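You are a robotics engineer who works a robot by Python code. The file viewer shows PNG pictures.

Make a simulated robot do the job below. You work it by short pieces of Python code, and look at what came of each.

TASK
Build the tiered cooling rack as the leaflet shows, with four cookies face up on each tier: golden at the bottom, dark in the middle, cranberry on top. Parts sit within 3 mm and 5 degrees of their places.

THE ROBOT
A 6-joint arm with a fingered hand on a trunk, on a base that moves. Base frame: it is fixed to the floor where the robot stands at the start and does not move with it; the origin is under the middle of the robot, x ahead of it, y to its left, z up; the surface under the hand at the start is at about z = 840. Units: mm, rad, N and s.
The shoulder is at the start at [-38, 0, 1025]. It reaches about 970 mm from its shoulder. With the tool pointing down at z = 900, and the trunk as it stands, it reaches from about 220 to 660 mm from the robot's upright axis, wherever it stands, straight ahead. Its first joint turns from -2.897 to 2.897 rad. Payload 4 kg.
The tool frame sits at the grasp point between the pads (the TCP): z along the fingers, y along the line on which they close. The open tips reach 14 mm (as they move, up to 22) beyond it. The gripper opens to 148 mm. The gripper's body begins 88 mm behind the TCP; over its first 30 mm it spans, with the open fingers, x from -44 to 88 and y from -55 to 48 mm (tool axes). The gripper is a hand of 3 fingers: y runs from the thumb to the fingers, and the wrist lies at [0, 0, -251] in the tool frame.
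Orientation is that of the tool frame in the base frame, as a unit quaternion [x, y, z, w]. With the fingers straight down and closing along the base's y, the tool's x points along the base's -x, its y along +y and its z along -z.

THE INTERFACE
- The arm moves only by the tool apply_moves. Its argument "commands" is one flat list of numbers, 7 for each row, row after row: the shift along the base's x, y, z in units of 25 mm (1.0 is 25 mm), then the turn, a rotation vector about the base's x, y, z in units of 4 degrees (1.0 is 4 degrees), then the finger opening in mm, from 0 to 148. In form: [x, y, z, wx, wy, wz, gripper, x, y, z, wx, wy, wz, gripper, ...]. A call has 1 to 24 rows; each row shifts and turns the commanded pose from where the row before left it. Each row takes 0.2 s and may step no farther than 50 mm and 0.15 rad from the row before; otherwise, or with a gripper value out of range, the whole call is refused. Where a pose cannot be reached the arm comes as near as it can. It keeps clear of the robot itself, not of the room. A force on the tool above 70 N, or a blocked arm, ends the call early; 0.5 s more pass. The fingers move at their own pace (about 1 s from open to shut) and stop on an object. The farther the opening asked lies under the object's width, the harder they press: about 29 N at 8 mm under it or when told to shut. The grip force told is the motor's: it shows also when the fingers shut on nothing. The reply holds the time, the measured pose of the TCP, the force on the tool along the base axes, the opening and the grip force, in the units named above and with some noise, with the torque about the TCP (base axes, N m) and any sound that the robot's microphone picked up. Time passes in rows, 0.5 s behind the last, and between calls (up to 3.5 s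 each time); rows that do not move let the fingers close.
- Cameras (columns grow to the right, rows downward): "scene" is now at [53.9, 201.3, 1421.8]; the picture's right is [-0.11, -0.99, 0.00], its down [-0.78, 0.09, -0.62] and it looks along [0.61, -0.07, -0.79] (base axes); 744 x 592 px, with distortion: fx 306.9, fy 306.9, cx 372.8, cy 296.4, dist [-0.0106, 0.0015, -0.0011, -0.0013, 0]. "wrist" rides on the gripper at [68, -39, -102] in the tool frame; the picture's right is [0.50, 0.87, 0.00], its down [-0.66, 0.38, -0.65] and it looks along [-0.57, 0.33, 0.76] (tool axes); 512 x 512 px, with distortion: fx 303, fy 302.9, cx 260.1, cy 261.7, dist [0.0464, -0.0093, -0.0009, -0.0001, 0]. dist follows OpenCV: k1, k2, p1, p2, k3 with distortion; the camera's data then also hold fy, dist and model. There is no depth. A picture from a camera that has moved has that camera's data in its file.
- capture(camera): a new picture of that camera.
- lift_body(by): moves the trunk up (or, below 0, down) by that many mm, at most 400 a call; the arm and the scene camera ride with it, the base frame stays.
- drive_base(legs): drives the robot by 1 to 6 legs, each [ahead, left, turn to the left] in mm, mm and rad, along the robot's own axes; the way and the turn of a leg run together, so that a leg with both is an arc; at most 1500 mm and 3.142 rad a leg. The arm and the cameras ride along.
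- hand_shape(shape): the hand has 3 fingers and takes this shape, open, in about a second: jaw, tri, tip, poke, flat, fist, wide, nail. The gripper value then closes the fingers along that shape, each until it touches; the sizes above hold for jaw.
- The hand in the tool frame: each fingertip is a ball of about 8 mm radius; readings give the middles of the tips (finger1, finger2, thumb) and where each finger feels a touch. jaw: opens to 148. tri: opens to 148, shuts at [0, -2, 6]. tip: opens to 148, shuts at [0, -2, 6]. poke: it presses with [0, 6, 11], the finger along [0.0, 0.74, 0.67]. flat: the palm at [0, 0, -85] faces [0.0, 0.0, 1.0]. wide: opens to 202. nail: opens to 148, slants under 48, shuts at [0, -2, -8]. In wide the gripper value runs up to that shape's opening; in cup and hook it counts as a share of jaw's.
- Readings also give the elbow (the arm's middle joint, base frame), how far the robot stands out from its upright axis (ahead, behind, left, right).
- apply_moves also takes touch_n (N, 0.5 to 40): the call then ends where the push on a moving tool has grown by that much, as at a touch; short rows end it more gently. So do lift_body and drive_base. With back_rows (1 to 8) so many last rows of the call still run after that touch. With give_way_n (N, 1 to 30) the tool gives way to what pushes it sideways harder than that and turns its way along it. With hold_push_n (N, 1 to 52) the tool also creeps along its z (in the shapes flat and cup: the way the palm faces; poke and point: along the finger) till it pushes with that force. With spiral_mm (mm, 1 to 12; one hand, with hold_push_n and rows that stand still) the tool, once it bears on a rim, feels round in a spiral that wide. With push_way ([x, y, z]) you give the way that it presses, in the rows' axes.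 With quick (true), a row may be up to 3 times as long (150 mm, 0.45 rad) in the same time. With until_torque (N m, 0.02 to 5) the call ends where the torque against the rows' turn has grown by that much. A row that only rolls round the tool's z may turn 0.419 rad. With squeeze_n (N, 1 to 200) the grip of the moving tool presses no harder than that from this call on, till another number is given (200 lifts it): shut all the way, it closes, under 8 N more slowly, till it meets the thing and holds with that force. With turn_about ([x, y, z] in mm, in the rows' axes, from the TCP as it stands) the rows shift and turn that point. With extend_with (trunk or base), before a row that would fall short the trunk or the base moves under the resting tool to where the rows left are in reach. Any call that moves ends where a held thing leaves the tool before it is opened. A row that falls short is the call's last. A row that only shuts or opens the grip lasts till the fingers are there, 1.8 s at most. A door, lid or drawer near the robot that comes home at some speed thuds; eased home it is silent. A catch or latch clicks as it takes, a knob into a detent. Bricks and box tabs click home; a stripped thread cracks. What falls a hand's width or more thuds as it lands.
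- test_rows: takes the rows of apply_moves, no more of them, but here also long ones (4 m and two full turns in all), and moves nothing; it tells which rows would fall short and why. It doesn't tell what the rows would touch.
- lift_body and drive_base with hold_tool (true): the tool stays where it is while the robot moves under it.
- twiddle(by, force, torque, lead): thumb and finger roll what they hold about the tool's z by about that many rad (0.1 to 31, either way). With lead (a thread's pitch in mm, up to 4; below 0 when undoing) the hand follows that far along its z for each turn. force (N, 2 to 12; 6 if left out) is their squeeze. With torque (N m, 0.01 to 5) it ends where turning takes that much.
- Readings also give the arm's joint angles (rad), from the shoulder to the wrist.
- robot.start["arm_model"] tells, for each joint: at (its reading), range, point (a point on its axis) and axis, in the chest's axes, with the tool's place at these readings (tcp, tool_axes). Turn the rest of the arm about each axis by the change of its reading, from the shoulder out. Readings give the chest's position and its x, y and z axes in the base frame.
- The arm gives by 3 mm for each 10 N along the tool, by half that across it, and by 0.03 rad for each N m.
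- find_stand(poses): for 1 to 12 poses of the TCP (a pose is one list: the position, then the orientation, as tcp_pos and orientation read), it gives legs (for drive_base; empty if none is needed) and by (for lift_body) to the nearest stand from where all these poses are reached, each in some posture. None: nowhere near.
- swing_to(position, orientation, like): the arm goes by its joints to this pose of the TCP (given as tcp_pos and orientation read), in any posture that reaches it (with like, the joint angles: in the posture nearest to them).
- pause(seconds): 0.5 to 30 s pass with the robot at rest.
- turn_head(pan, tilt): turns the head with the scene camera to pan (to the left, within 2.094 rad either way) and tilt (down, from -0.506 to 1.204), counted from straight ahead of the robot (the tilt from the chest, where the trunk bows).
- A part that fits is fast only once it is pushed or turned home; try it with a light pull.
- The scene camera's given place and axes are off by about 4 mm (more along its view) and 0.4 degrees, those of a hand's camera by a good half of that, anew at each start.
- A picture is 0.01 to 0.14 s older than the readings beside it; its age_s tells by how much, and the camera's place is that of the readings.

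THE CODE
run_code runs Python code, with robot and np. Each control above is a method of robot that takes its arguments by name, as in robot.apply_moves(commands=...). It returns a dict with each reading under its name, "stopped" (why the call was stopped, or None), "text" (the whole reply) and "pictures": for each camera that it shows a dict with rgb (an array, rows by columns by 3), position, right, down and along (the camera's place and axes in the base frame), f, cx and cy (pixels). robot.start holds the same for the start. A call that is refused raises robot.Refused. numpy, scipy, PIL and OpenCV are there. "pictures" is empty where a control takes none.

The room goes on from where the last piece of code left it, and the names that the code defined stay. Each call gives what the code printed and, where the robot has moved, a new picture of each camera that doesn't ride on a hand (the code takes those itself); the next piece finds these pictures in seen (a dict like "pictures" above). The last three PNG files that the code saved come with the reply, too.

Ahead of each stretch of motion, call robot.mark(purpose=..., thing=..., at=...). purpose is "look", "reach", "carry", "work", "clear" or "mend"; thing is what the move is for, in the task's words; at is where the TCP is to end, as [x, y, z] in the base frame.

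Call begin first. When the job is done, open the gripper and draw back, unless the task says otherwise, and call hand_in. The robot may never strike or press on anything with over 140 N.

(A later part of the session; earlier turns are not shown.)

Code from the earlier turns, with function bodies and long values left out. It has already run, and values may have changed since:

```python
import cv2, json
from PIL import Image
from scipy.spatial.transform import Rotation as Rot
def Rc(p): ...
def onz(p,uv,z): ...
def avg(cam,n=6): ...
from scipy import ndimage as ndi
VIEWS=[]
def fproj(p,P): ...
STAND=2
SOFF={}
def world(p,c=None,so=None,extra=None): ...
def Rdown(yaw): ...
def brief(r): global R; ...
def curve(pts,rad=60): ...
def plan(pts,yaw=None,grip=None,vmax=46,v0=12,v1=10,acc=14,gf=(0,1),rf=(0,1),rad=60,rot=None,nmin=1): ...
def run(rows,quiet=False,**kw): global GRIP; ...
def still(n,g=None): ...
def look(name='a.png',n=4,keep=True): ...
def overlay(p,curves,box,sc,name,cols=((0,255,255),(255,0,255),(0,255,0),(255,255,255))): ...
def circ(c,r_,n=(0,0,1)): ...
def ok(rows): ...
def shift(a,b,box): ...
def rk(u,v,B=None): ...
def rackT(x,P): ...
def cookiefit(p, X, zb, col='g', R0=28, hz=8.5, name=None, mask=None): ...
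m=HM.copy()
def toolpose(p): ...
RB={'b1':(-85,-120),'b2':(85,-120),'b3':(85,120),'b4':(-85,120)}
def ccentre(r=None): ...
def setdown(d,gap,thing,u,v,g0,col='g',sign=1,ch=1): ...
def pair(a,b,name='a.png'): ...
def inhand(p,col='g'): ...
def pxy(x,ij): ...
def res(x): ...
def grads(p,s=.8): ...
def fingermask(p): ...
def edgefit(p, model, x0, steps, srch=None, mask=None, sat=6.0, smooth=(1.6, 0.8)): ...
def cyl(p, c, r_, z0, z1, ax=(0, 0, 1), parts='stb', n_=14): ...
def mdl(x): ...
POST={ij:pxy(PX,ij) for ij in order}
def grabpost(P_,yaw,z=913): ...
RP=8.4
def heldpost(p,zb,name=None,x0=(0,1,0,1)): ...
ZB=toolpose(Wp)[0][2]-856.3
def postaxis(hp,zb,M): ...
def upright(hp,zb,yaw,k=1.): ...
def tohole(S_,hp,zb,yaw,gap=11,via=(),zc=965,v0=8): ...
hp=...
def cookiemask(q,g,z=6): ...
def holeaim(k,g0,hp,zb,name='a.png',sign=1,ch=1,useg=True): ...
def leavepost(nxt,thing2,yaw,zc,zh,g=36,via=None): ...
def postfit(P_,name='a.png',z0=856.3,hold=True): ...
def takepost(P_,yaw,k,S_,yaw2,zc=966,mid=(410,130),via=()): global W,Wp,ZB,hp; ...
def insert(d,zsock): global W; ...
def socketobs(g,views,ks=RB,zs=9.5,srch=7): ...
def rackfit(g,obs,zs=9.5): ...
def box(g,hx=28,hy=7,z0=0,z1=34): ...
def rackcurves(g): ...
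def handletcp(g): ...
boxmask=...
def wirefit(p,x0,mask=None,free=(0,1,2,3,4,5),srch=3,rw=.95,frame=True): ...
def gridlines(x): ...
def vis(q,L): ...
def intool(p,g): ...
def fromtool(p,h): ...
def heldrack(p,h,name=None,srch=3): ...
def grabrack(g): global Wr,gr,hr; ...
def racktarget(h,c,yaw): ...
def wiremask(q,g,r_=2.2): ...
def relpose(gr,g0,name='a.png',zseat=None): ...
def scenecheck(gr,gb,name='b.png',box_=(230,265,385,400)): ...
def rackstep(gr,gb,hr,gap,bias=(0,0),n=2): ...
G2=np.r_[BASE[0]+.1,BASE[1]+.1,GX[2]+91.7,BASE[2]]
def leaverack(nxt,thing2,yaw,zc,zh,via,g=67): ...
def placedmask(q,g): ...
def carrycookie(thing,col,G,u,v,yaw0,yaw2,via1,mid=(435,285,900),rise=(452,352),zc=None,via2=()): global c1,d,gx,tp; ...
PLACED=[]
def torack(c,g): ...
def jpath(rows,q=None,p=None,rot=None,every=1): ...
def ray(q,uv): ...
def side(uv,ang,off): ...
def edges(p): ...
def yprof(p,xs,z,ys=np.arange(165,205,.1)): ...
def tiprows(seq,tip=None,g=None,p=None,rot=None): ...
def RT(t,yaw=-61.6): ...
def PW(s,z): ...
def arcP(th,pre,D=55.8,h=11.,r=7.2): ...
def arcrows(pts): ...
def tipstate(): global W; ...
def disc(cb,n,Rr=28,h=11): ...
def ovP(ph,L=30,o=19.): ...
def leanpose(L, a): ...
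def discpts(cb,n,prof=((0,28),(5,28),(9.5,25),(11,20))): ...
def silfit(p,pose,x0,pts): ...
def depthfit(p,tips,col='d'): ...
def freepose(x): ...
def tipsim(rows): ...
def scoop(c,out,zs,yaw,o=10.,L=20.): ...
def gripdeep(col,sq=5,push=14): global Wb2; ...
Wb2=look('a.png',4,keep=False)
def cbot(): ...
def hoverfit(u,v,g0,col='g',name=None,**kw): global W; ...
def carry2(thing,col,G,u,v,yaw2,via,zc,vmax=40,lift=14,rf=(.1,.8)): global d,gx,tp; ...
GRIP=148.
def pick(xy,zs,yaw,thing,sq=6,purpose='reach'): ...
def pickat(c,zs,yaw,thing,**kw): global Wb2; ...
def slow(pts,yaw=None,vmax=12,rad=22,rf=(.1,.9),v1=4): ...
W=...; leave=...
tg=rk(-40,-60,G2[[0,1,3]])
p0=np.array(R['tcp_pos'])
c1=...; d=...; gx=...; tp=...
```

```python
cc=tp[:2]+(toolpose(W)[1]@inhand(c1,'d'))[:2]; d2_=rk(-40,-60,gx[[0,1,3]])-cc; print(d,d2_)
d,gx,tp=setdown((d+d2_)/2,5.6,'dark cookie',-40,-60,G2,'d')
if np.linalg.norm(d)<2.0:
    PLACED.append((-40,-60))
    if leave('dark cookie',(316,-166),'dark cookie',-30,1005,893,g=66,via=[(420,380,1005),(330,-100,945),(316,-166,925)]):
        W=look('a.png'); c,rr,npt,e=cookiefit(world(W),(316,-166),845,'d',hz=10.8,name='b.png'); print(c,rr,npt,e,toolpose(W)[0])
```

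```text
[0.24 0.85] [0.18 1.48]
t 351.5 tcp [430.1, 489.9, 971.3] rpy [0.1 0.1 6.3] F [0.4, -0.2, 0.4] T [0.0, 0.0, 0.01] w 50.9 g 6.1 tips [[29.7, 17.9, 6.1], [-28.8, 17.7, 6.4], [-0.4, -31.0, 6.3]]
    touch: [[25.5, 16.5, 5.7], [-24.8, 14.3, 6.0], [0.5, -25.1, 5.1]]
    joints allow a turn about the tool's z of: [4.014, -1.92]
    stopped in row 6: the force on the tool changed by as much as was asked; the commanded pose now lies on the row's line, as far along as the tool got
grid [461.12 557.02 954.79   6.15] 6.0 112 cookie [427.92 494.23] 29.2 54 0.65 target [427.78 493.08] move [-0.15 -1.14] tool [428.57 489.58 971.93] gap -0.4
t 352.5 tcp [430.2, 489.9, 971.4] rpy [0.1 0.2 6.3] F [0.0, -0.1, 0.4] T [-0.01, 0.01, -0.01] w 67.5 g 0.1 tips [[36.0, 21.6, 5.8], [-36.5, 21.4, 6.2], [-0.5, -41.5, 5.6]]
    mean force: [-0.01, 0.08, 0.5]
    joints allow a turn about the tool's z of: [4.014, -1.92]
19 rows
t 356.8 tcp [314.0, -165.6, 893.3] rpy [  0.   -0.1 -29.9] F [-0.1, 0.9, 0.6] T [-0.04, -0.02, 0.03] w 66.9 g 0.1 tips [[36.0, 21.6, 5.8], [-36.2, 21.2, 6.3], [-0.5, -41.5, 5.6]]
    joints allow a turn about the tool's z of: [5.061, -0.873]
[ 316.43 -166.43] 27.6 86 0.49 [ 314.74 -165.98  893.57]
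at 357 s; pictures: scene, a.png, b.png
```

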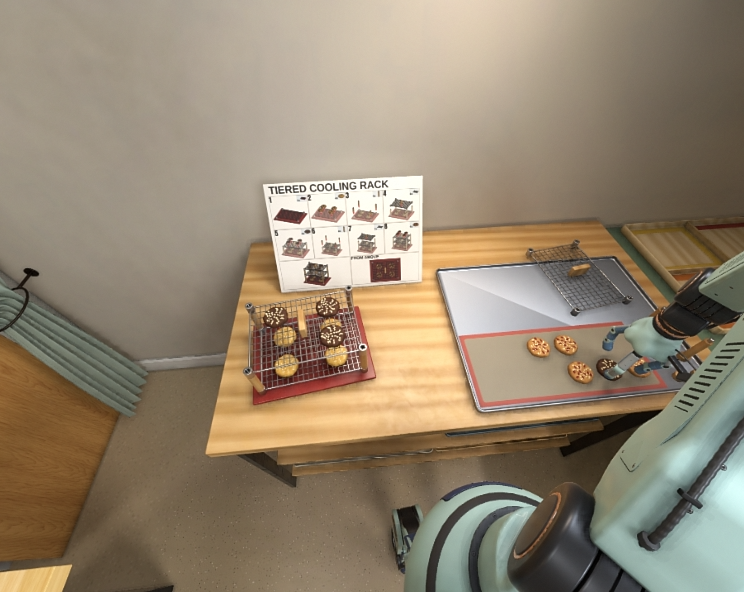

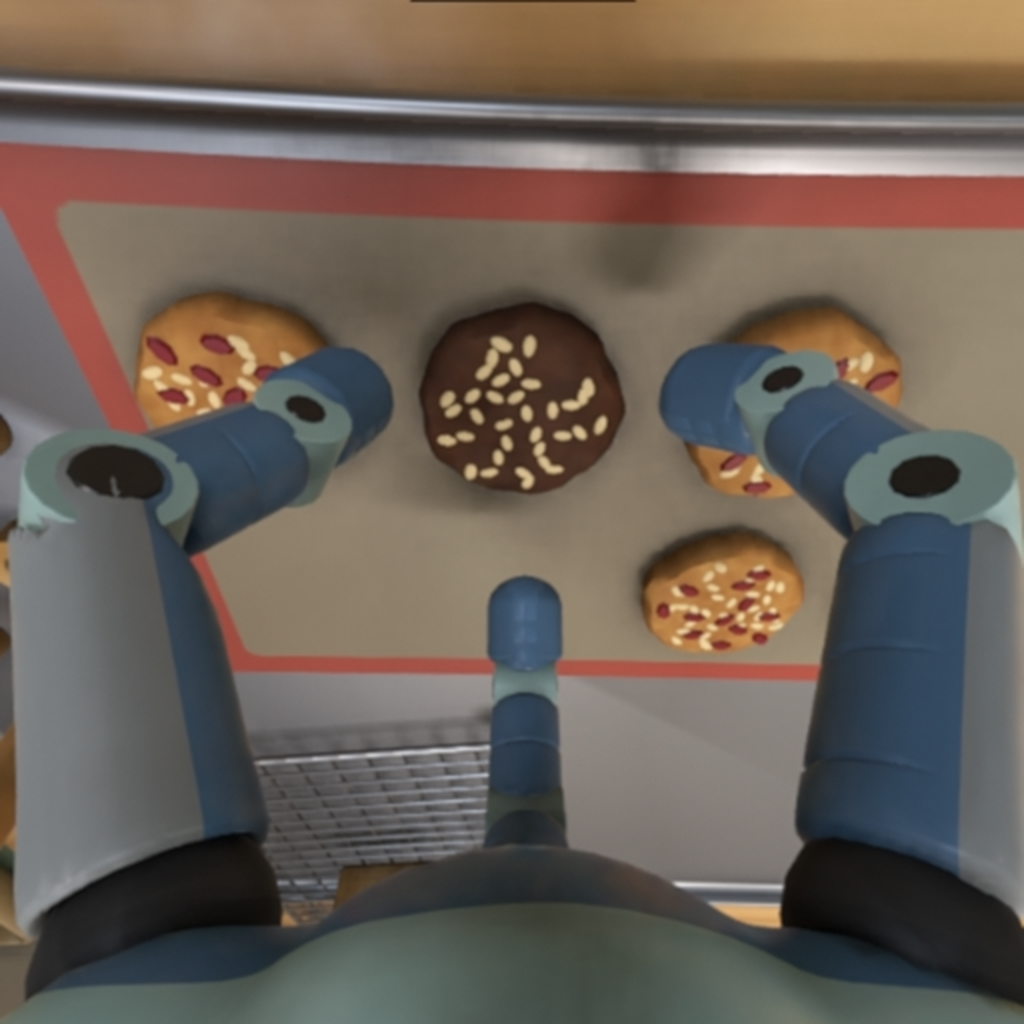

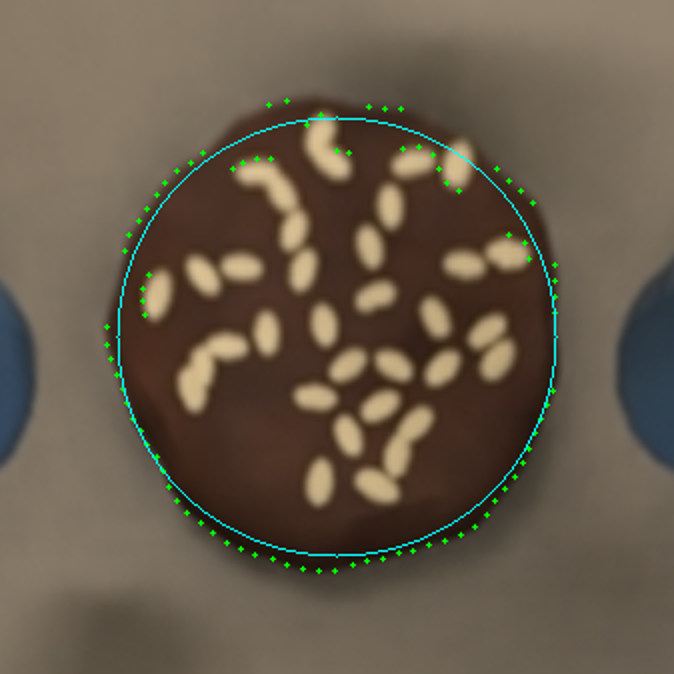

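```python
pickat(c,845,-30,'dark cookie'); print(ccentre(),toolpose(Wb2)[0])
if R['width']>48 and not R['stopped']:
    tg=rk(-40,60,G2[[0,1,3]]); robot.mark(purpose='carry',thing='dark cookie',at=[tg[0],tg[1],G2[2]+17]); p0=np.array(R['tcp_pos'])
    if slow([p0+[0,0,28],(402,190,884)],yaw=-45,vmax=18,rad=12):
        c1=look(None,3,keep=False); print('shift',shift(Wb2,c1,(222,190,310,272)),ccentre()); pair(Wb2,c1)
```

```text
t 358.0 tcp [315.9, -167.8, 859.6] rpy [  0.   -0.1 -29.9] F [0.0, -0.8, 0.1] T [0.02, 0.0, 0.03] w 66.9 g 0.0 tips [[36.0, 21.6, 5.8], [-36.2, 21.2, 6.3], [-0.5, -41.5, 5.6]]
    joints allow a turn about the tool's z of: [5.061, -0.873]
t 359.7 tcp [316.0, -166.0, 859.0] rpy [ -0.1  -0.3 -30.4] F [0.9, -0.3, 9.2] T [0.06, -0.05, -0.02] w 49.7 g 6.4 tips [[30.8, 16.8, 5.3], [-30.1, 17.4, 5.7], [0.2, -31.4, 6.1]]
    mean force: [-0.01, 0.35, 8.81]
    touch: [[26.8, 16.3, 9.1], [-25.5, 15.7, 10.0], [1.8, -26.6, 8.1]]
    joints allow a turn about the tool's z of: [5.061, -0.873]
(array([ 0.8 ,  2.72, 29.33]), array([3.8, 4.3, 2. ])) [ 316.75 -165.95  859.84]
26 rows
at 360 s; pictures: scene
```

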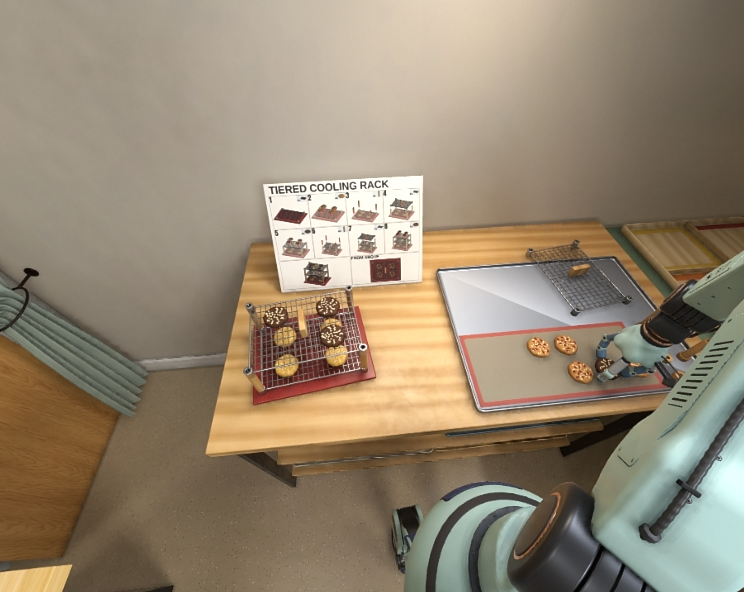

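```python
def slowpath(pts,yaw,vlow=18,vhigh=13,rad=16,zlow=895,rf=(.05,.7),dry=False):
    C=curve([R['tcp_pos']]+list(pts),rad); s=np.r_[0,np.cumsum(np.linalg.norm(np.diff(C,axis=0),axis=1))]
    ss=np.linspace(0,s[-1],int(s[-1])+2); C=np.c_[[np.interp(ss,s,C[:,j]) for j in range(3)]].T; dC=np.diff(C,axis=0); ds=np.linalg.norm(dC,axis=1)
    v=np.where((C[1:,2]<zlow)&(np.abs(dC[:,2])<.3*ds),vlow,vhigh).astype(float); v=ndi.uniform_filter1d(v,21,mode='nearest')
    T=np.r_[0,np.cumsum(ds/v)]; N=int(np.ceil(T[-1]/22.0)); per=T[-1]/N; n=int(np.ceil(per+2)); w=np.ones(n); w[[0,-1]]=.33; w[[1,-2]]=.67
    R0=Rot.from_quat(R['orientation']); rv=np.degrees((Rdown(yaw)*R0.inv()).as_rotvec()); out=[]
    for k in range(N):
        tt=per*(k+np.r_[0,np.cumsum(w)]/w.sum()); P=np.c_[[np.interp(tt,T,C[:,j]) for j in range(3)]].T; fr=np.clip((tt/T[-1]-rf[0])/(rf[1]-rf[0]),0,1)
        out.append(np.c_[np.diff(P,axis=0)/25,np.outer(np.diff(fr),rv)/4,np.full(n,GRIP)])
    return out
def carry3(thing,col,G,u,v,yaw2,via,zc,**kw):
    global c1,d,gx,tp,IH
    tg=rk(u,v,G[[0,1,3]]); robot.mark(purpose='carry',thing=thing,at=[tg[0],tg[1],G[2]+17]); p0=np.array(R['tcp_pos'])
    tp,M=toolpose(Wb2); IH=inhand(Wb2,col); t2=tg-Rdown(yaw2).apply(IH)[:2]
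    legs=slowpath([p0+[0,0,28]]+list(via)+[(*t2,zc),(*t2,G[2]+23)],yaw2,**kw); print(len(legs),'legs of',len(legs[0]))
    if not ok(np.vstack([l.reshape(-1,7)[:len(l)//4*4].reshape(-1,4,7).sum(1)*[1,1,1,1,1,1,.25] if len(l)%4==0 else np.vstack([l[:len(l)//4*4].reshape(-1,4,7).sum(1)*[1,1,1,1,1,1,.25],np.r_[l[len(l)//4*4:,:6].sum(0),GRIP]]) for l in legs])): return False
    for i,l in enumerate(legs):
        run(l)
        if R['stopped']: return False
        if i==0: c1=look(None,3,keep=False); IH=inhand(c1,col); print('shift',shift(Wb2,c1,(222,190,310,272)),IH)
    d,gx,tp=hoverfit(u,v,G,col,'a.png'); d2_=rk(u,v,gx[[0,1,3]])-tp[:2]-(toolpose(W)[1]@IH)[:2]; print('by in-hand offset',d2_); d=(d+d2_)/2; return True
print(carry3('dark cookie','d',G2,-40,60,-53.75,[(420,280,886),(420,385,1011)],1011))
```

```text
3 legs of 22
t 364.6 tcp [389.8, 146.6, 883.4] rpy [  0.1   0.3 -40.5] F [0.5, 0.6, -0.3] T [-0.03, 0.02, 0.03] w 49.7 g 5.7 tips [[30.7, 18.2, 6.3], [-29.4, 18.6, 6.1], [0.2, -31.4, 6.1]]
    touch: [[25.1, 15.7, 5.8], [-24.5, 15.2, 5.8], [0.0, -25.0, 5.9]]
    joints allow a turn about the tool's z of: [4.189, -1.745]
shift [ 0.22  0.27 -0.29 -0.79] [0.48 3.01 0.01]
t 369.4 tcp [420.4, 381.8, 1004.5] rpy [ -0.1   0.1 -52.6] F [-0.3, -0.1, -0.5] T [0.0, 0.0, -0.01] w 48.1 g 5.7 tips [[30.7, 18.2, 6.3], [-29.4, 18.6, 6.1], [0.0, -30.2, 6.6]]
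    touch: [[25.3, 15.6, 5.3], [-23.7, 15.6, 5.3], [-0.6, -25.4, 6.3]]
    joints allow a turn about the tool's z of: [3.316, -2.618]
t 374.3 tcp [415.0, 610.2, 975.5] rpy [  0.2   0.4 -53.5] F [0.3, 0.3, -0.4] T [-0.01, 0.0, -0.01] w 49.0 g 6.2 tips [[30.7, 18.2, 6.3], [-29.4, 18.6, 6.1], [0.2, -32.1, 6.0]]
    touch: [[25.0, 15.7, 5.5], [-23.6, 16.0, 5.7], [-0.2, -24.6, 6.1]]
    joints allow a turn about the tool's z of: [2.793, -3.142]
grid [462.4  557.18 954.17   5.88] 6.12 100 cookie [416.62 611.42] 29.8 56 1.02 target [416.46 612.76] move [-0.16  1.34] tool [415.28 611.05 974.22] gap 2.6
by in-hand offset [-0.96 -0.46]
True
at 374 s; pictures: scene, a.png
```

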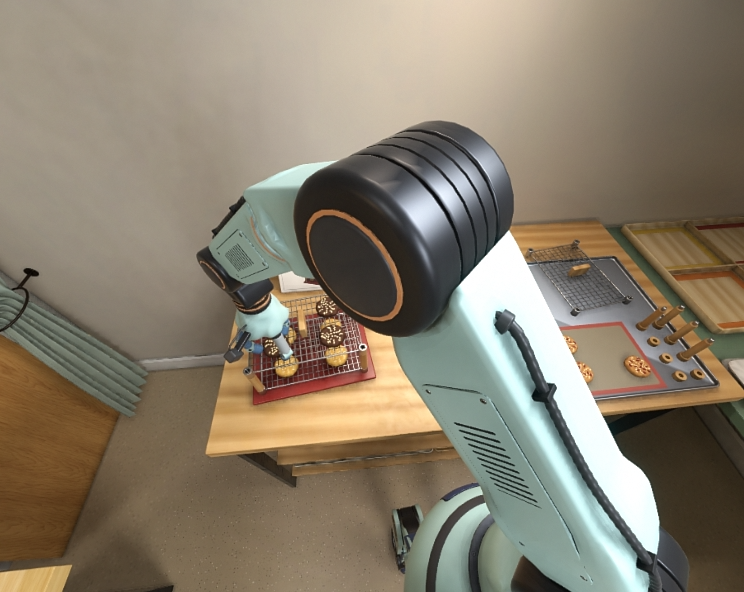

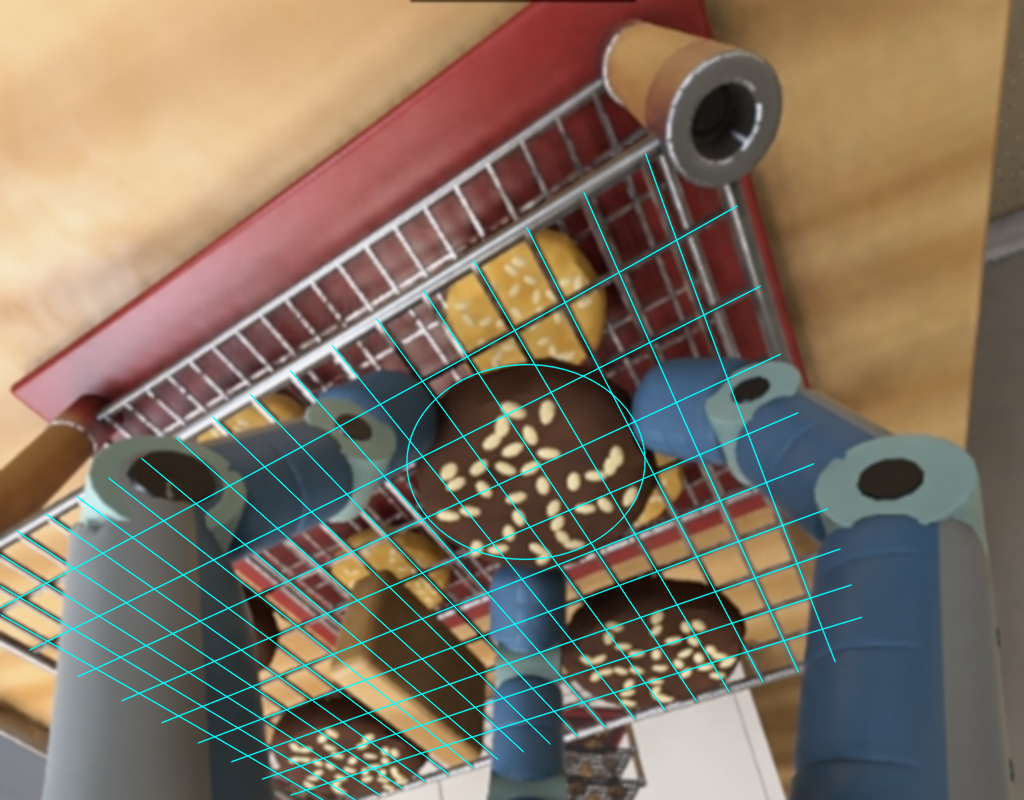

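```python
d,gx,tp=setdown(np.array([-.7,-.2]),3.2,'dark cookie',-40,60,G2,'d')
print('by in-hand offset',rk(-40,60,gx[[0,1,3]])-tp[:2]-(toolpose(W)[1]@IH)[:2])
S=avg('scene',10); S['cam']='scene'; S['stand']=STAND; VIEWS.append(S)
Image.fromarray(S['rgb'][225:400,500:730]).resize((1150,875),Image.LANCZOS).save('a.png')
print(RB, SOFF, len(VIEWS))
g=np.array([580,-248,856,-84,0,0.])
obs=socketobs(g,[0,1,2,3,4,5,6,7,len(VIEWS)-1],srch=14); print([(i,k,round(float(s_),2)) for i,k,u,s_ in obs])
```

```text
t 375.9 tcp [415.0, 609.1, 972.7] rpy [  0.4   0.3 -53.5] F [-0.4, 0.0, 0.4] T [0.01, -0.04, 0.02] w 50.2 g 6.1 tips [[30.3, 18.1, 4.8], [-29.4, 18.6, 6.1], [0.2, -32.1, 6.0]]
    touch: [[25.5, 16.5, 5.9], [-24.8, 16.6, 5.5], [0.3, -24.7, 5.6]]
    joints allow a turn about the tool's z of: [2.793, -3.142]
    stopped in row 6: the force on the tool changed by as much as was asked; the commanded pose now lies on the row's line, as far along as the tool got
grid [462.01 556.25 954.5    5.93] 6.01 98 cookie [417.18 609.85] 29.6 56 0.93 target [416.03 611.79] move [-1.15  1.94] tool [414.5  609.06 971.89] gap 0.5
by in-hand offset [-0.61  0.56]
{'b1': (-85, -120), 'b2': (85, -120), 'b3': (85, 120), 'b4': (-85, 120)} {0: array([ 0.79,  1.  , -0.  ]), 1: array([-0.35,  0.83, -0.  ]), 2: array([0., 0., 0.])} 75
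[(1, 'b4', 0.76), (5, 'b4', 0.78), (6, 'b4', 0.86)]
at 376 s; pictures: scene, a.png
```

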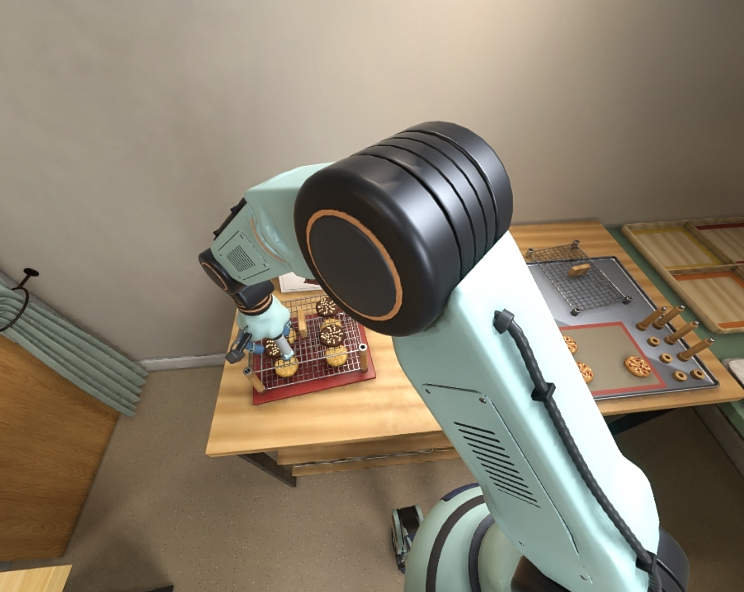

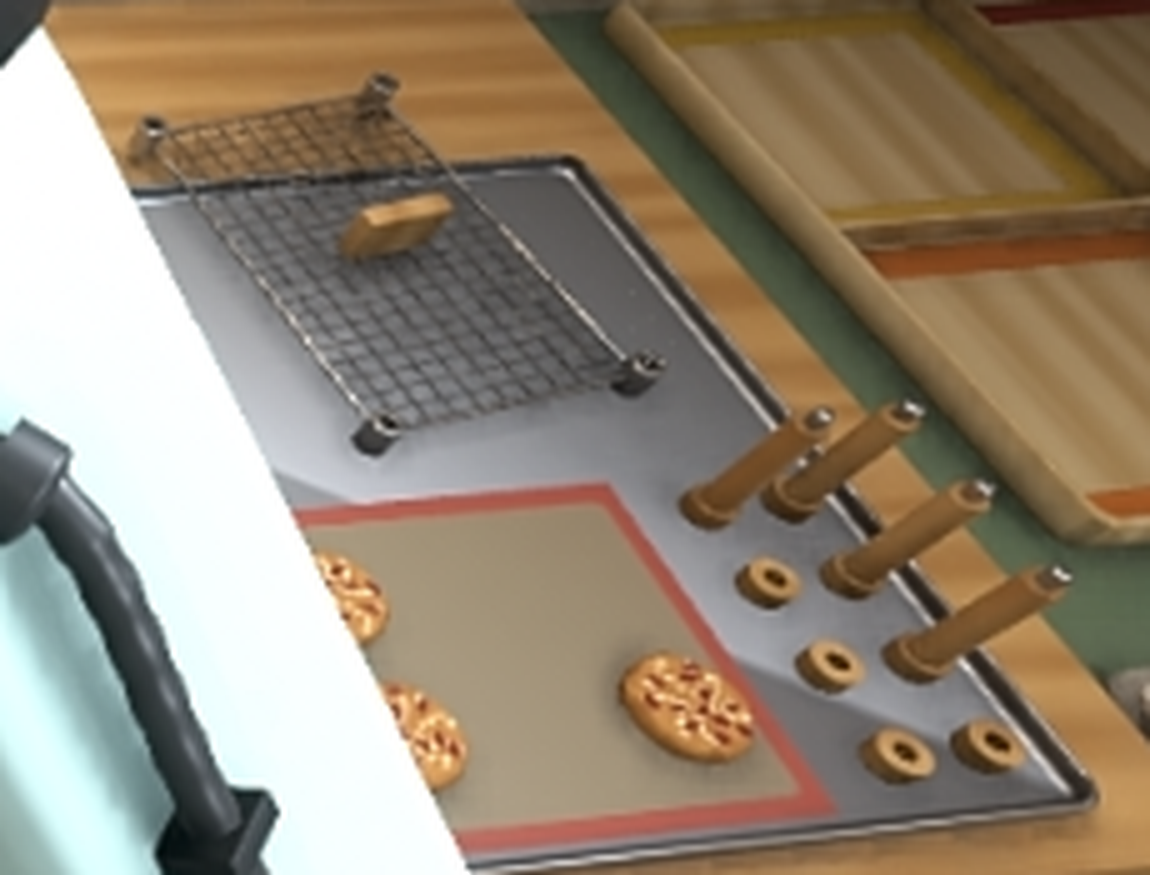

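```python
PLACED.append((-40,60))
uv=np.array([(385,425),(648,365),(382,85),(152,127)])/5+[500,225]-.5
P=onz(world(S),uv,866); print(P, P.mean(0), np.linalg.norm(np.diff(np.vstack([P,P[:1]]),axis=0),axis=1))
cen=P.mean(0); ang=np.degrees(np.arctan2(*(P[1]-P[0]+P[2]-P[3])[1::-1])); print(ang)
g=np.array([cen[0],cen[1],856.5,ang,0,0.])
obs=socketobs(g,[0,1,2,3,4,5,6,7,38,len(VIEWS)-1],srch=9); print([(i,k,round(float(s_),2)) for i,k,u,s_ in obs])
if len(obs)>4: R2,e=rackfit(g,obs); print(R2,e)
def reach(p,yaw):
    dd=np.array(p)-R['tcp_pos']; rv=np.degrees((Rdown(yaw)*Rot.from_quat(R['orientation']).inv()).as_rotvec())
    t=robot.test_rows(commands=[0,0,4,0,0,0,GRIP]+[float(x) for x in np.r_[(dd-[0,0,100])/25,rv/4,GRIP]])['text']; return t.split('\n')[0][:160]
for nm,p,yaw in (('b3 1050',(533.6,685.2,1050),-20),('b3 1065',(533.6,685.2,1065),-20),('b3 1080',(533.6,685.2,1080),-20),('(1,1)',(324,-373,980),-75),('(3,0)',(421,-327,980),-75),('(2,1)',(372,-374,980),-75)): print(nm,reach(p,yaw))
for i in (31,33,35,37): print(i,(Rot.from_quat(VIEWS[i]['q'])*Rdown(0).inv()).as_euler('xyz',degrees=True).round(1),VIEWS[i]['tcp'])
```

```text
[[ 486.72 -167.57  866.  ]
 [ 507.32 -338.33  866.  ]
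 [ 746.26 -310.55  866.  ]
 [ 726.81 -141.96  866.  ]] [ 616.78 -239.6   866.  ] [172.   240.55 169.7  241.45]
-83.26943741816972
[(0, 'b1', 0.87), (0, 'b3', 0.74), (0, 'b4', 0.88), (1, 'b1', 0.91), (1, 'b3', 0.82), (1, 'b4', 0.78), (2, 'b1', 0.75), (2, 'b2', 0.9), (2, 'b3', 0.82), (3, 'b1', 0.87), (3, 'b2', 0.91), (3, 'b4', 0.79), (4, 'b1', 0.99), (4, 'b4', 0.91), (5, 'b1', 0.99), (5, 'b2', 0.96), (5, 'b4', 0.91), (6, 'b1', 0.99), (6, 'b4', 0.94), (74, 'b1', 0.84), (74, 'b3', 0.85), (74, 'b4', 0.9)]
[ 616.89 -241.65  857.27  -83.33    0.79   -0.09] 0.5494695934199316
b3 1050 every row is in reach
b3 1065 every row is in reach
b3 1080 every row is in reach
(1,1) every row is in reach
(3,0) every row is in reach
(2,1) every row is in reach
31 [  0.6  -0.6 -20. ] [529.8 681.5 947.8]
33 [  0.2   1.4 -74.8] [361.1 664.7 949.7]
35 [  0.5   0.4 -59.8] [555.4 444.  953.3]
37 [  1.   -0.  -89.8] [388.7 425.6 950. ]
at 376 s; pictures: scene
```

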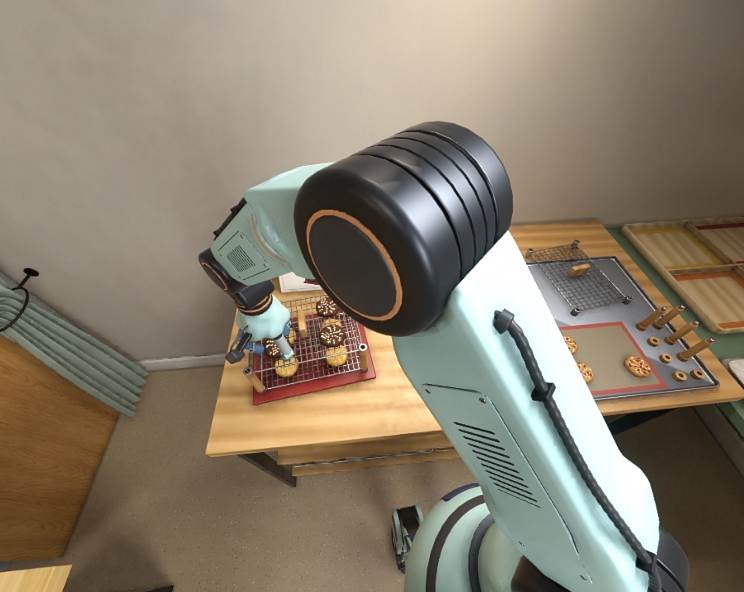

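```python
def fly(pts,yaw,g,v0=12,v1=10,rad=30,rf=(.1,.9),gf=(.3,.36),vmax=49):
    rows=plan(pts,yaw=yaw,grip=g,v0=v0,v1=v1,vmax=vmax,acc=16,rad=rad,rf=rf,gf=gf); print(len(rows),'rows')
    if len(rows)<=24:
        if ok(rows): run(rows); return not R['stopped']
        return False
    k=len(rows)//2; h=rows[k].copy(); a=np.vstack([rows[:k],np.r_[h[:6]*.55,h[6]]]); b=np.vstack([np.r_[h[:6]*.45,h[6]],rows[k+1:]])
    for r_ in (a,b):
        if not ok(r_): return False
        run(r_)
        if R['stopped']: return False
    return True
p0=np.array(R['tcp_pos']); robot.mark(purpose='clear',thing='dark cookie',at=[p0[0],p0[1],1020])
run(still(1,66))
P_=POST[(1,1)]; robot.mark(purpose='reach',thing='post',at=[P_[0],P_[1],913])
if fly([(p0[0],p0[1],1022),(400,380,1022),(P_[0],P_[1],990),(P_[0],P_[1],959)],-75,36):
    W=look('b.png'); P_=postfit(P_)
```

```text
t 376.9 tcp [415.0, 609.1, 972.7] rpy [  0.3   0.4 -53.5] F [0.0, 0.4, 0.4] T [-0.01, 0.01, -0.04] w 67.3 g 0.1 tips [[36.1, 20.5, 7.0], [-36.7, 20.8, 6.2], [-0.2, -40.8, 6.1]]
    mean force: [-0.1, 0.26, 0.29]
    joints allow a turn about the tool's z of: [2.793, -3.142]
25 rows
t 380.0 tcp [373.2, 119.9, 1011.9] rpy [ -0.3  -0.  -64.6] F [-0.9, -0.7, -0.5] T [0.0, -0.02, 0.04] w 36.7 g 0.0 tips [[23.1, 12.6, 6.0], [-22.8, 12.6, 5.3], [0.7, -26.1, 6.0]]
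    joints allow a turn about the tool's z of: [3.84, -2.094]
t 382.9 tcp [324.4, -371.7, 959.5] rpy [ -0.3  -0.1 -75.3] F [-0.5, -0.1, 0.0] T [-0.02, -0.03, -0.02] w 36.0 g 0.1 tips [[23.1, 12.6, 6.0], [-22.8, 12.6, 5.3], [0.7, -26.1, 6.0]]
    joints allow a turn about the tool's z of: [4.363, -1.571]
post [ 322.63 -374.67] 1.26 tool [ 323.28 -372.57  959.6 ]
at 383 s; pictures: scene, b.png, a.png
```

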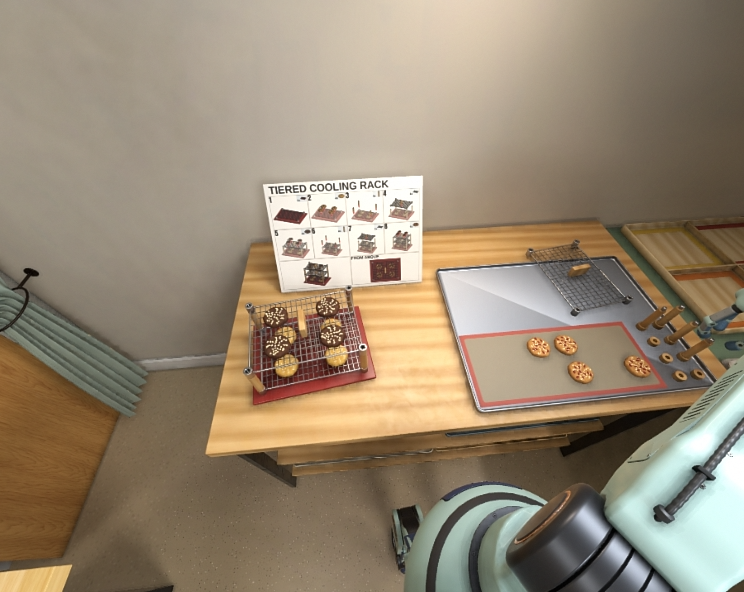

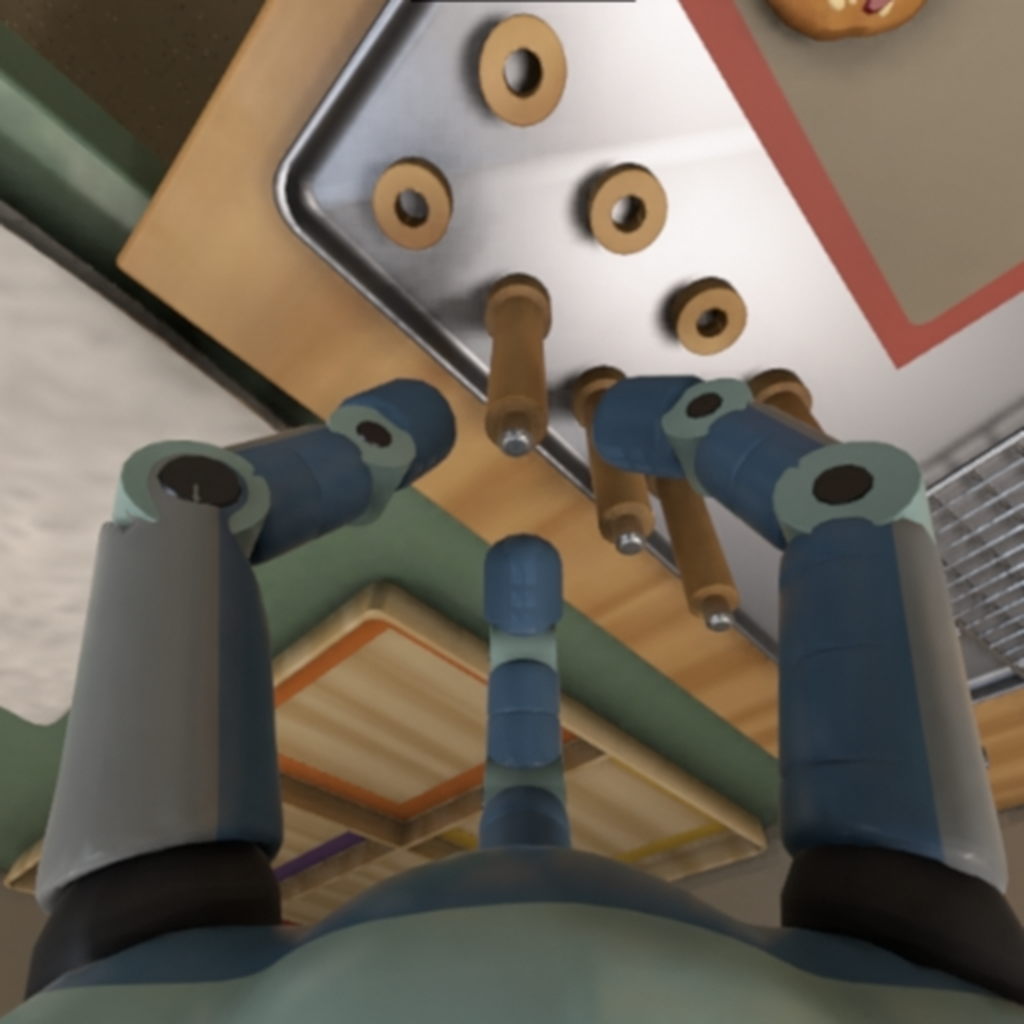

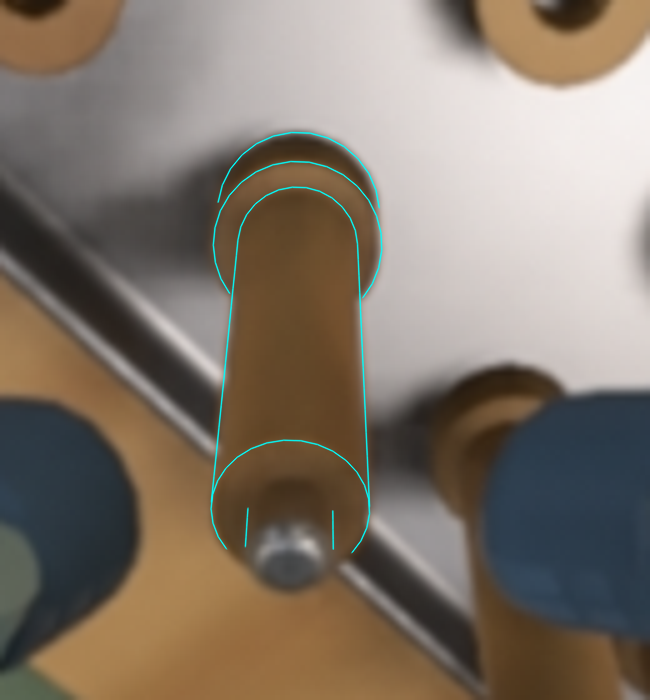

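```python
def sock(k,G): return rackT(np.r_[G[:4],0,0],[(*RB[k],9.5)])[0]
def holeaim2(k,G,hp,zb,name='a.png',useg=True):
    q=world(W); tp,M=toolpose(W); g0=np.r_[G[:4],0,0]; mm=m|fingermask(W)|placedmask(q,g0)|boxmask(q,g0); mm[170:,243:285]=True
    gx,sc_,nn=wirefit(q,g0,mask=mm,free=(0,1,2),srch=3) if useg else (g0,0,0)
    S_=sock(k,gx); S_[2]=G[2]+9.5
    b,a=postaxis(hp,zb,M); b=b+tp; pin=b-10*a
    pm=np.zeros((512,512),np.uint8); cv2.fillConvexPoly(pm,cv2.convexHull(fproj(q,np.vstack([circ(b,RP+1.2),circ(b+70*a,RP+1.2)])).astype(np.int32)),1)
    mdl=lambda x:[circ((x[0],x[1],S_[2]),9.2),circ((x[0],x[1],S_[2]),5.3)]
    x,s2,n2=edgefit(q,mdl,S_[:2],[.5,.5],srch=2,mask=(pm>0)|fingermask(W),smooth=(1.,.7))
    print('grid',gx[:4],sc_,nn,'socket by grid',S_,'by ring',x,round(s2,2),n2,'pin',pin,'tilt',np.degrees(a[:2]),'tool',tp)
    if name: overlay(q,mdl(x)+mdl(S_)+[circ((pin[0],pin[1],S_[2]),4.6)],(230,140,300,210),10,name,cols=((0,255,255),(0,255,255),(255,0,255),(255,0,255),(0,255,0)))
    return np.r_[(x*2+S_[:2])/3,S_[2]]-pin,gx
print(sock('b3',G2))
if takepost(P_,-75,'b3',sock('b3',G2),-20,zc=1076,mid=(410,130)):
    d,gx=holeaim2('b3',G2,hp,ZB); print(d)
```

```text
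[533.66 685.35 963.87]
t 385.7 tcp [322.1, -374.1, 912.3] rpy [  0.   -0.3 -74.8] F [0.2, 0.1, -0.2] T [0.0, -0.02, -0.01] w 12.3 g 20.1 tips [[12.6, 6.5, 6.2], [-11.0, 5.0, 5.6], [-0.1, -12.8, 4.9]]
    mean force: [0.01, -0.17, -0.02]
    touch: [[7.5, 4.3, 6.0], [-6.4, 4.4, 6.1], [0.0, -9.9, 4.8]]
    joints allow a turn about the tool's z of: [4.363, -1.571]
ZB 55.21591417456716 [ 2.56 -1.07  1.32 -0.51] 0.92
t 390.4 tcp [406.5, 131.2, 1075.8] rpy [  0.1   0.2 -47.8] F [-0.7, -0.4, -0.2] T [0.05, -0.03, -0.02] w 12.2 g 19.9 tips [[13.4, 7.0, 6.0], [-11.0, 6.7, 4.6], [-0.1, -12.8, 4.9]]
    touch: [[7.7, 4.7, 5.8], [-6.0, 4.0, 4.3], [0.8, -9.2, 5.6]]
    joints allow a turn about the tool's z of: [4.014, -1.92]
[-0.11  0.68  2.07  0.77] 1.93
20 rows
t 394.8 tcp [536.0, 683.7, 1038.1] rpy [  0.2   1.5 -19.8] F [-0.6, -0.1, -0.2] T [-0.02, 0.03, 0.0] w 11.6 g 19.8 tips [[11.5, 6.0, 5.4], [-9.8, 7.9, 4.8], [-0.1, -12.8, 4.9]]
    touch: [[7.2, 4.4, 6.3], [-6.6, 4.4, 5.7], [0.7, -8.4, 4.5]]
    joints allow a turn about the tool's z of: [3.491, -2.443]
[0.16 0.64 1.63 1.26] 1.4
grid [461.27 556.13 955.04   6.24] 8.55 137 socket by grid [532.72 684.65 963.87] by ring [533.   684.53] 1.63 93 pin [534.11 684.21 974.86] tilt [0.38 0.22] tool [ 535.39  682.95 1040.05]
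[ -1.2    0.35 -10.99]
at 395 s; pictures: scene, c.png, b.png, a.png
```

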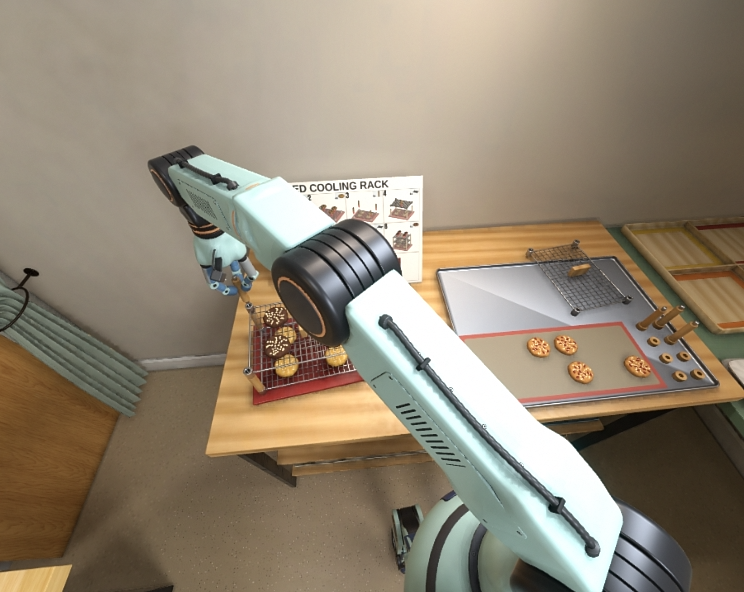

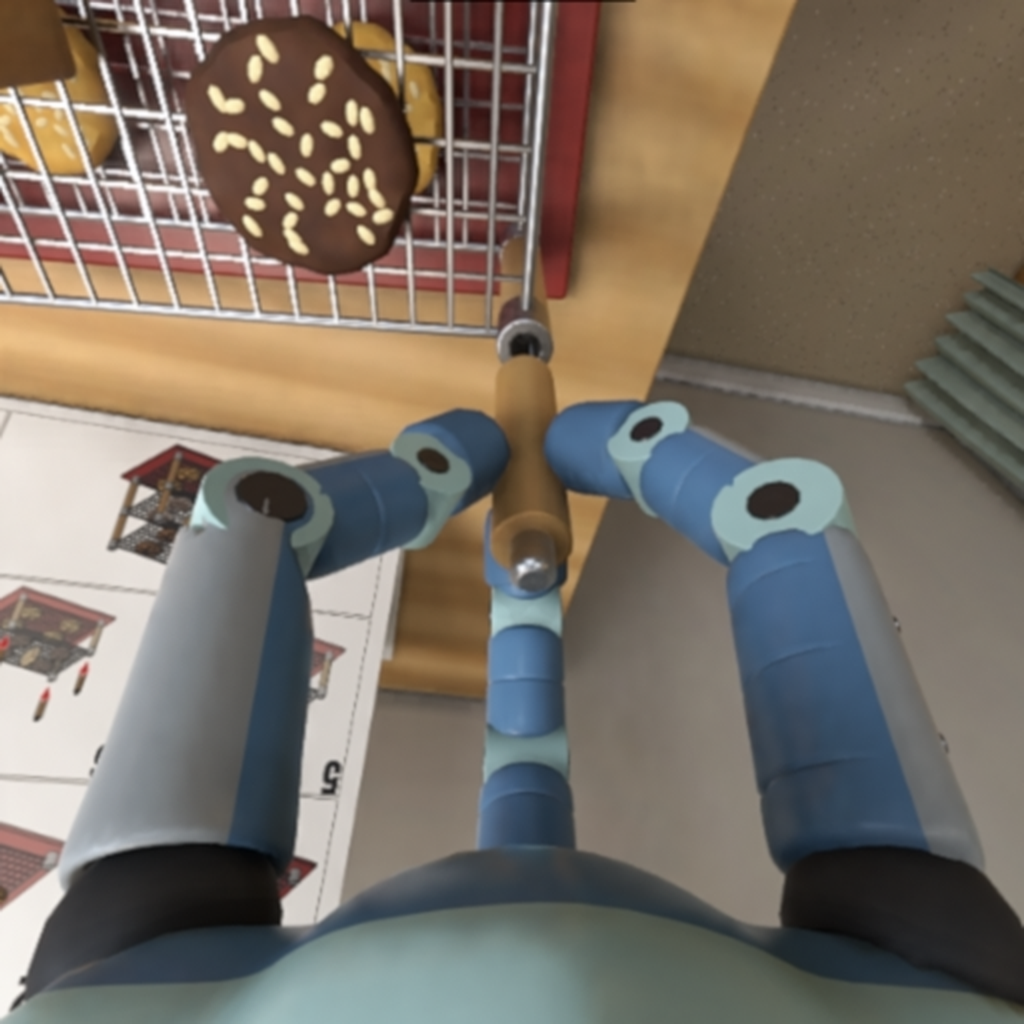

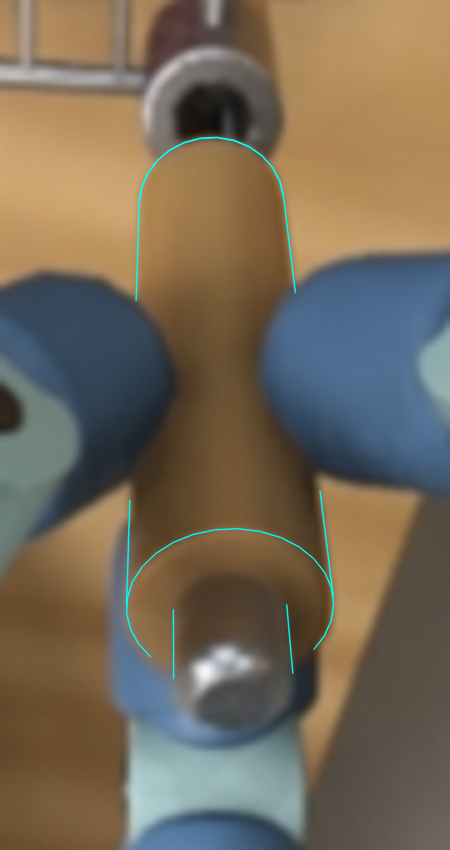

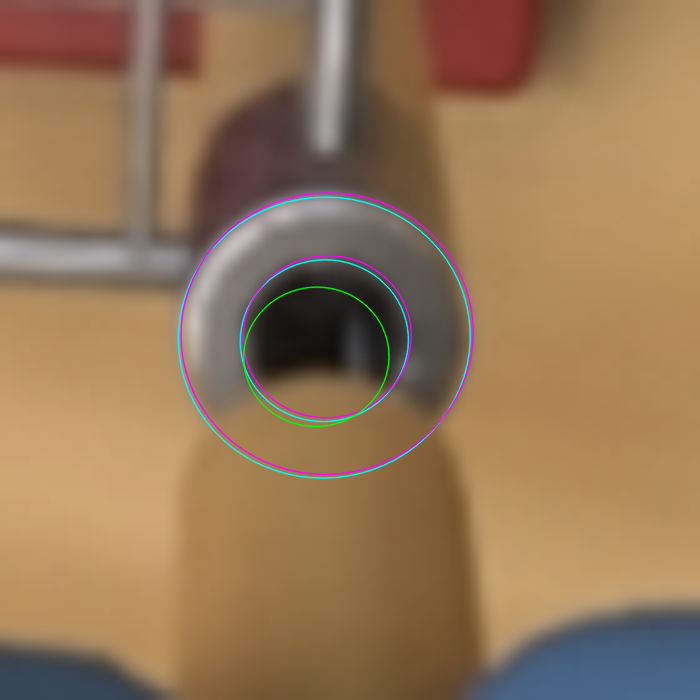

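```python
res=insert(d[:2]*.85,G2[2]+9.5)
```

```text
t 397.9 tcp [535.9, 682.0, 1018.5] rpy [  0.3   1.6 -19.8] F [-0.4, 0.3, 1.5] T [-0.02, 0.0, -0.01] w 11.6 g 20.1 tips [[11.5, 6.0, 5.4], [-10.4, 8.1, 6.0], [-0.1, -12.8, 4.9]]
    touch: [[7.9, 4.9, 6.2], [-7.5, 5.0, 5.8], [1.2, -8.1, 5.0]]
    joints allow a turn about the tool's z of: [3.491, -2.443]
    stopped in row 13: the force on the tool changed by as much as was asked; the commanded pose now lies on the row's line, as far along as the tool got
above home by -0.4
at 398 s; pictures: scene, a.png
```

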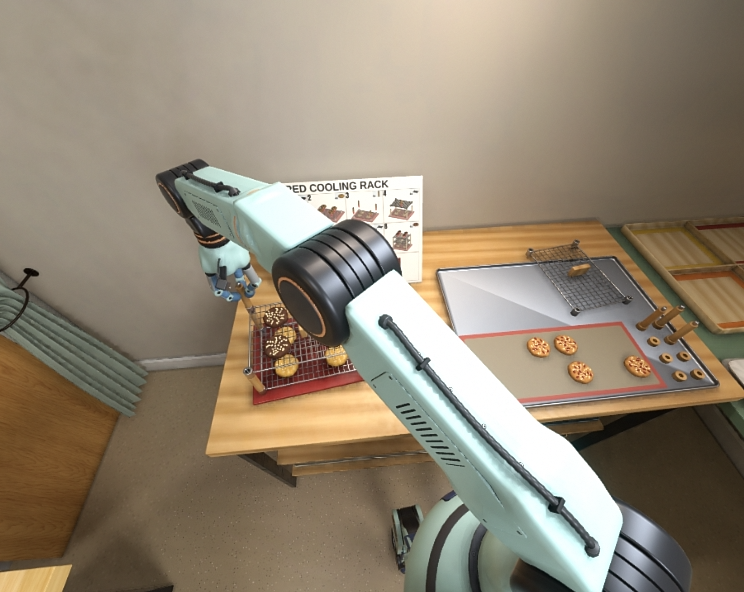

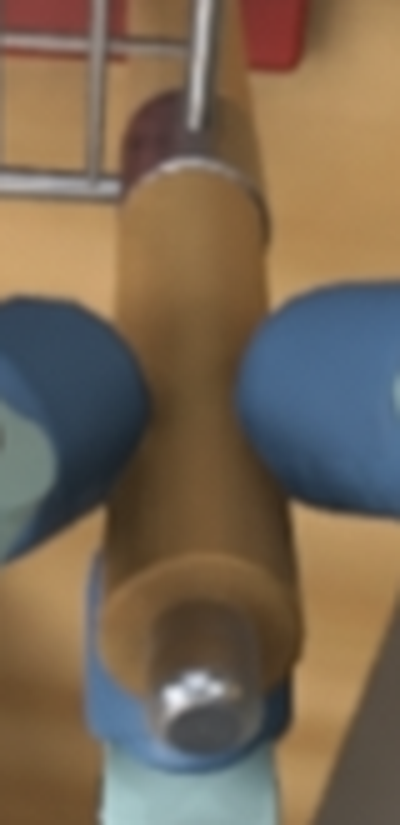

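```python
def leavepost2(nxt,thing2,yaw,zh,via,g=36,zc=1080):
    p0=np.array(R['tcp_pos']); robot.mark(purpose='clear',thing='post',at=[p0[0],p0[1],zc])
    run(still(1,36))
    robot.mark(purpose='reach',thing=thing2,at=[nxt[0],nxt[1],zh])
    return fly([(p0[0],p0[1],zc)]+list(via)+[(nxt[0],nxt[1],zh)],yaw,g,v0=14,v1=12,rad=20)
P_=POST[(3,0)]
if leavepost2(P_,'post',-75,959,[(480,400,1065),(P_[0],P_[1],985)]):
    W=look('b.png'); P_=postfit(P_)
```

```text
t 399.2 tcp [536.1, 682.1, 1018.0] rpy [  0.3   1.6 -19.8] F [-0.2, 0.1, -0.5] T [-0.04, 0.0, 0.0] w 36.6 g 0.0 tips [[23.1, 12.7, 5.6], [-23.4, 12.4, 5.9], [0.1, -25.8, 5.9]]
    mean force: [0.01, 0.27, 0.6]
    joints allow a turn about the tool's z of: [3.491, -2.443]
25 rows
t 402.4 tcp [460.6, 191.0, 1044.3] rpy [ -0.2   0.7 -47.4] F [0.3, -0.3, -0.1] T [0.03, -0.01, 0.02] w 36.2 g 0.0 tips [[23.1, 12.7, 5.6], [-23.4, 12.4, 5.9], [0.1, -25.8, 5.9]]
    joints allow a turn about the tool's z of: [3.84, -2.094]
t 405.4 tcp [422.1, -327.3, 958.6] rpy [ -0.1  -0.1 -74.9] F [0.3, -0.7, -0.5] T [0.01, 0.02, -0.02] w 36.2 g 0.1 tips [[23.1, 12.7, 5.6], [-23.4, 12.4, 5.9], [0.1, -25.8, 5.9]]
    joints allow a turn about the tool's z of: [4.189, -1.745]
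post [ 421.01 -329.7 ] 1.39 tool [ 420.99 -328.5   959.29]
at 405 s; pictures: scene, b.png, a.png
```

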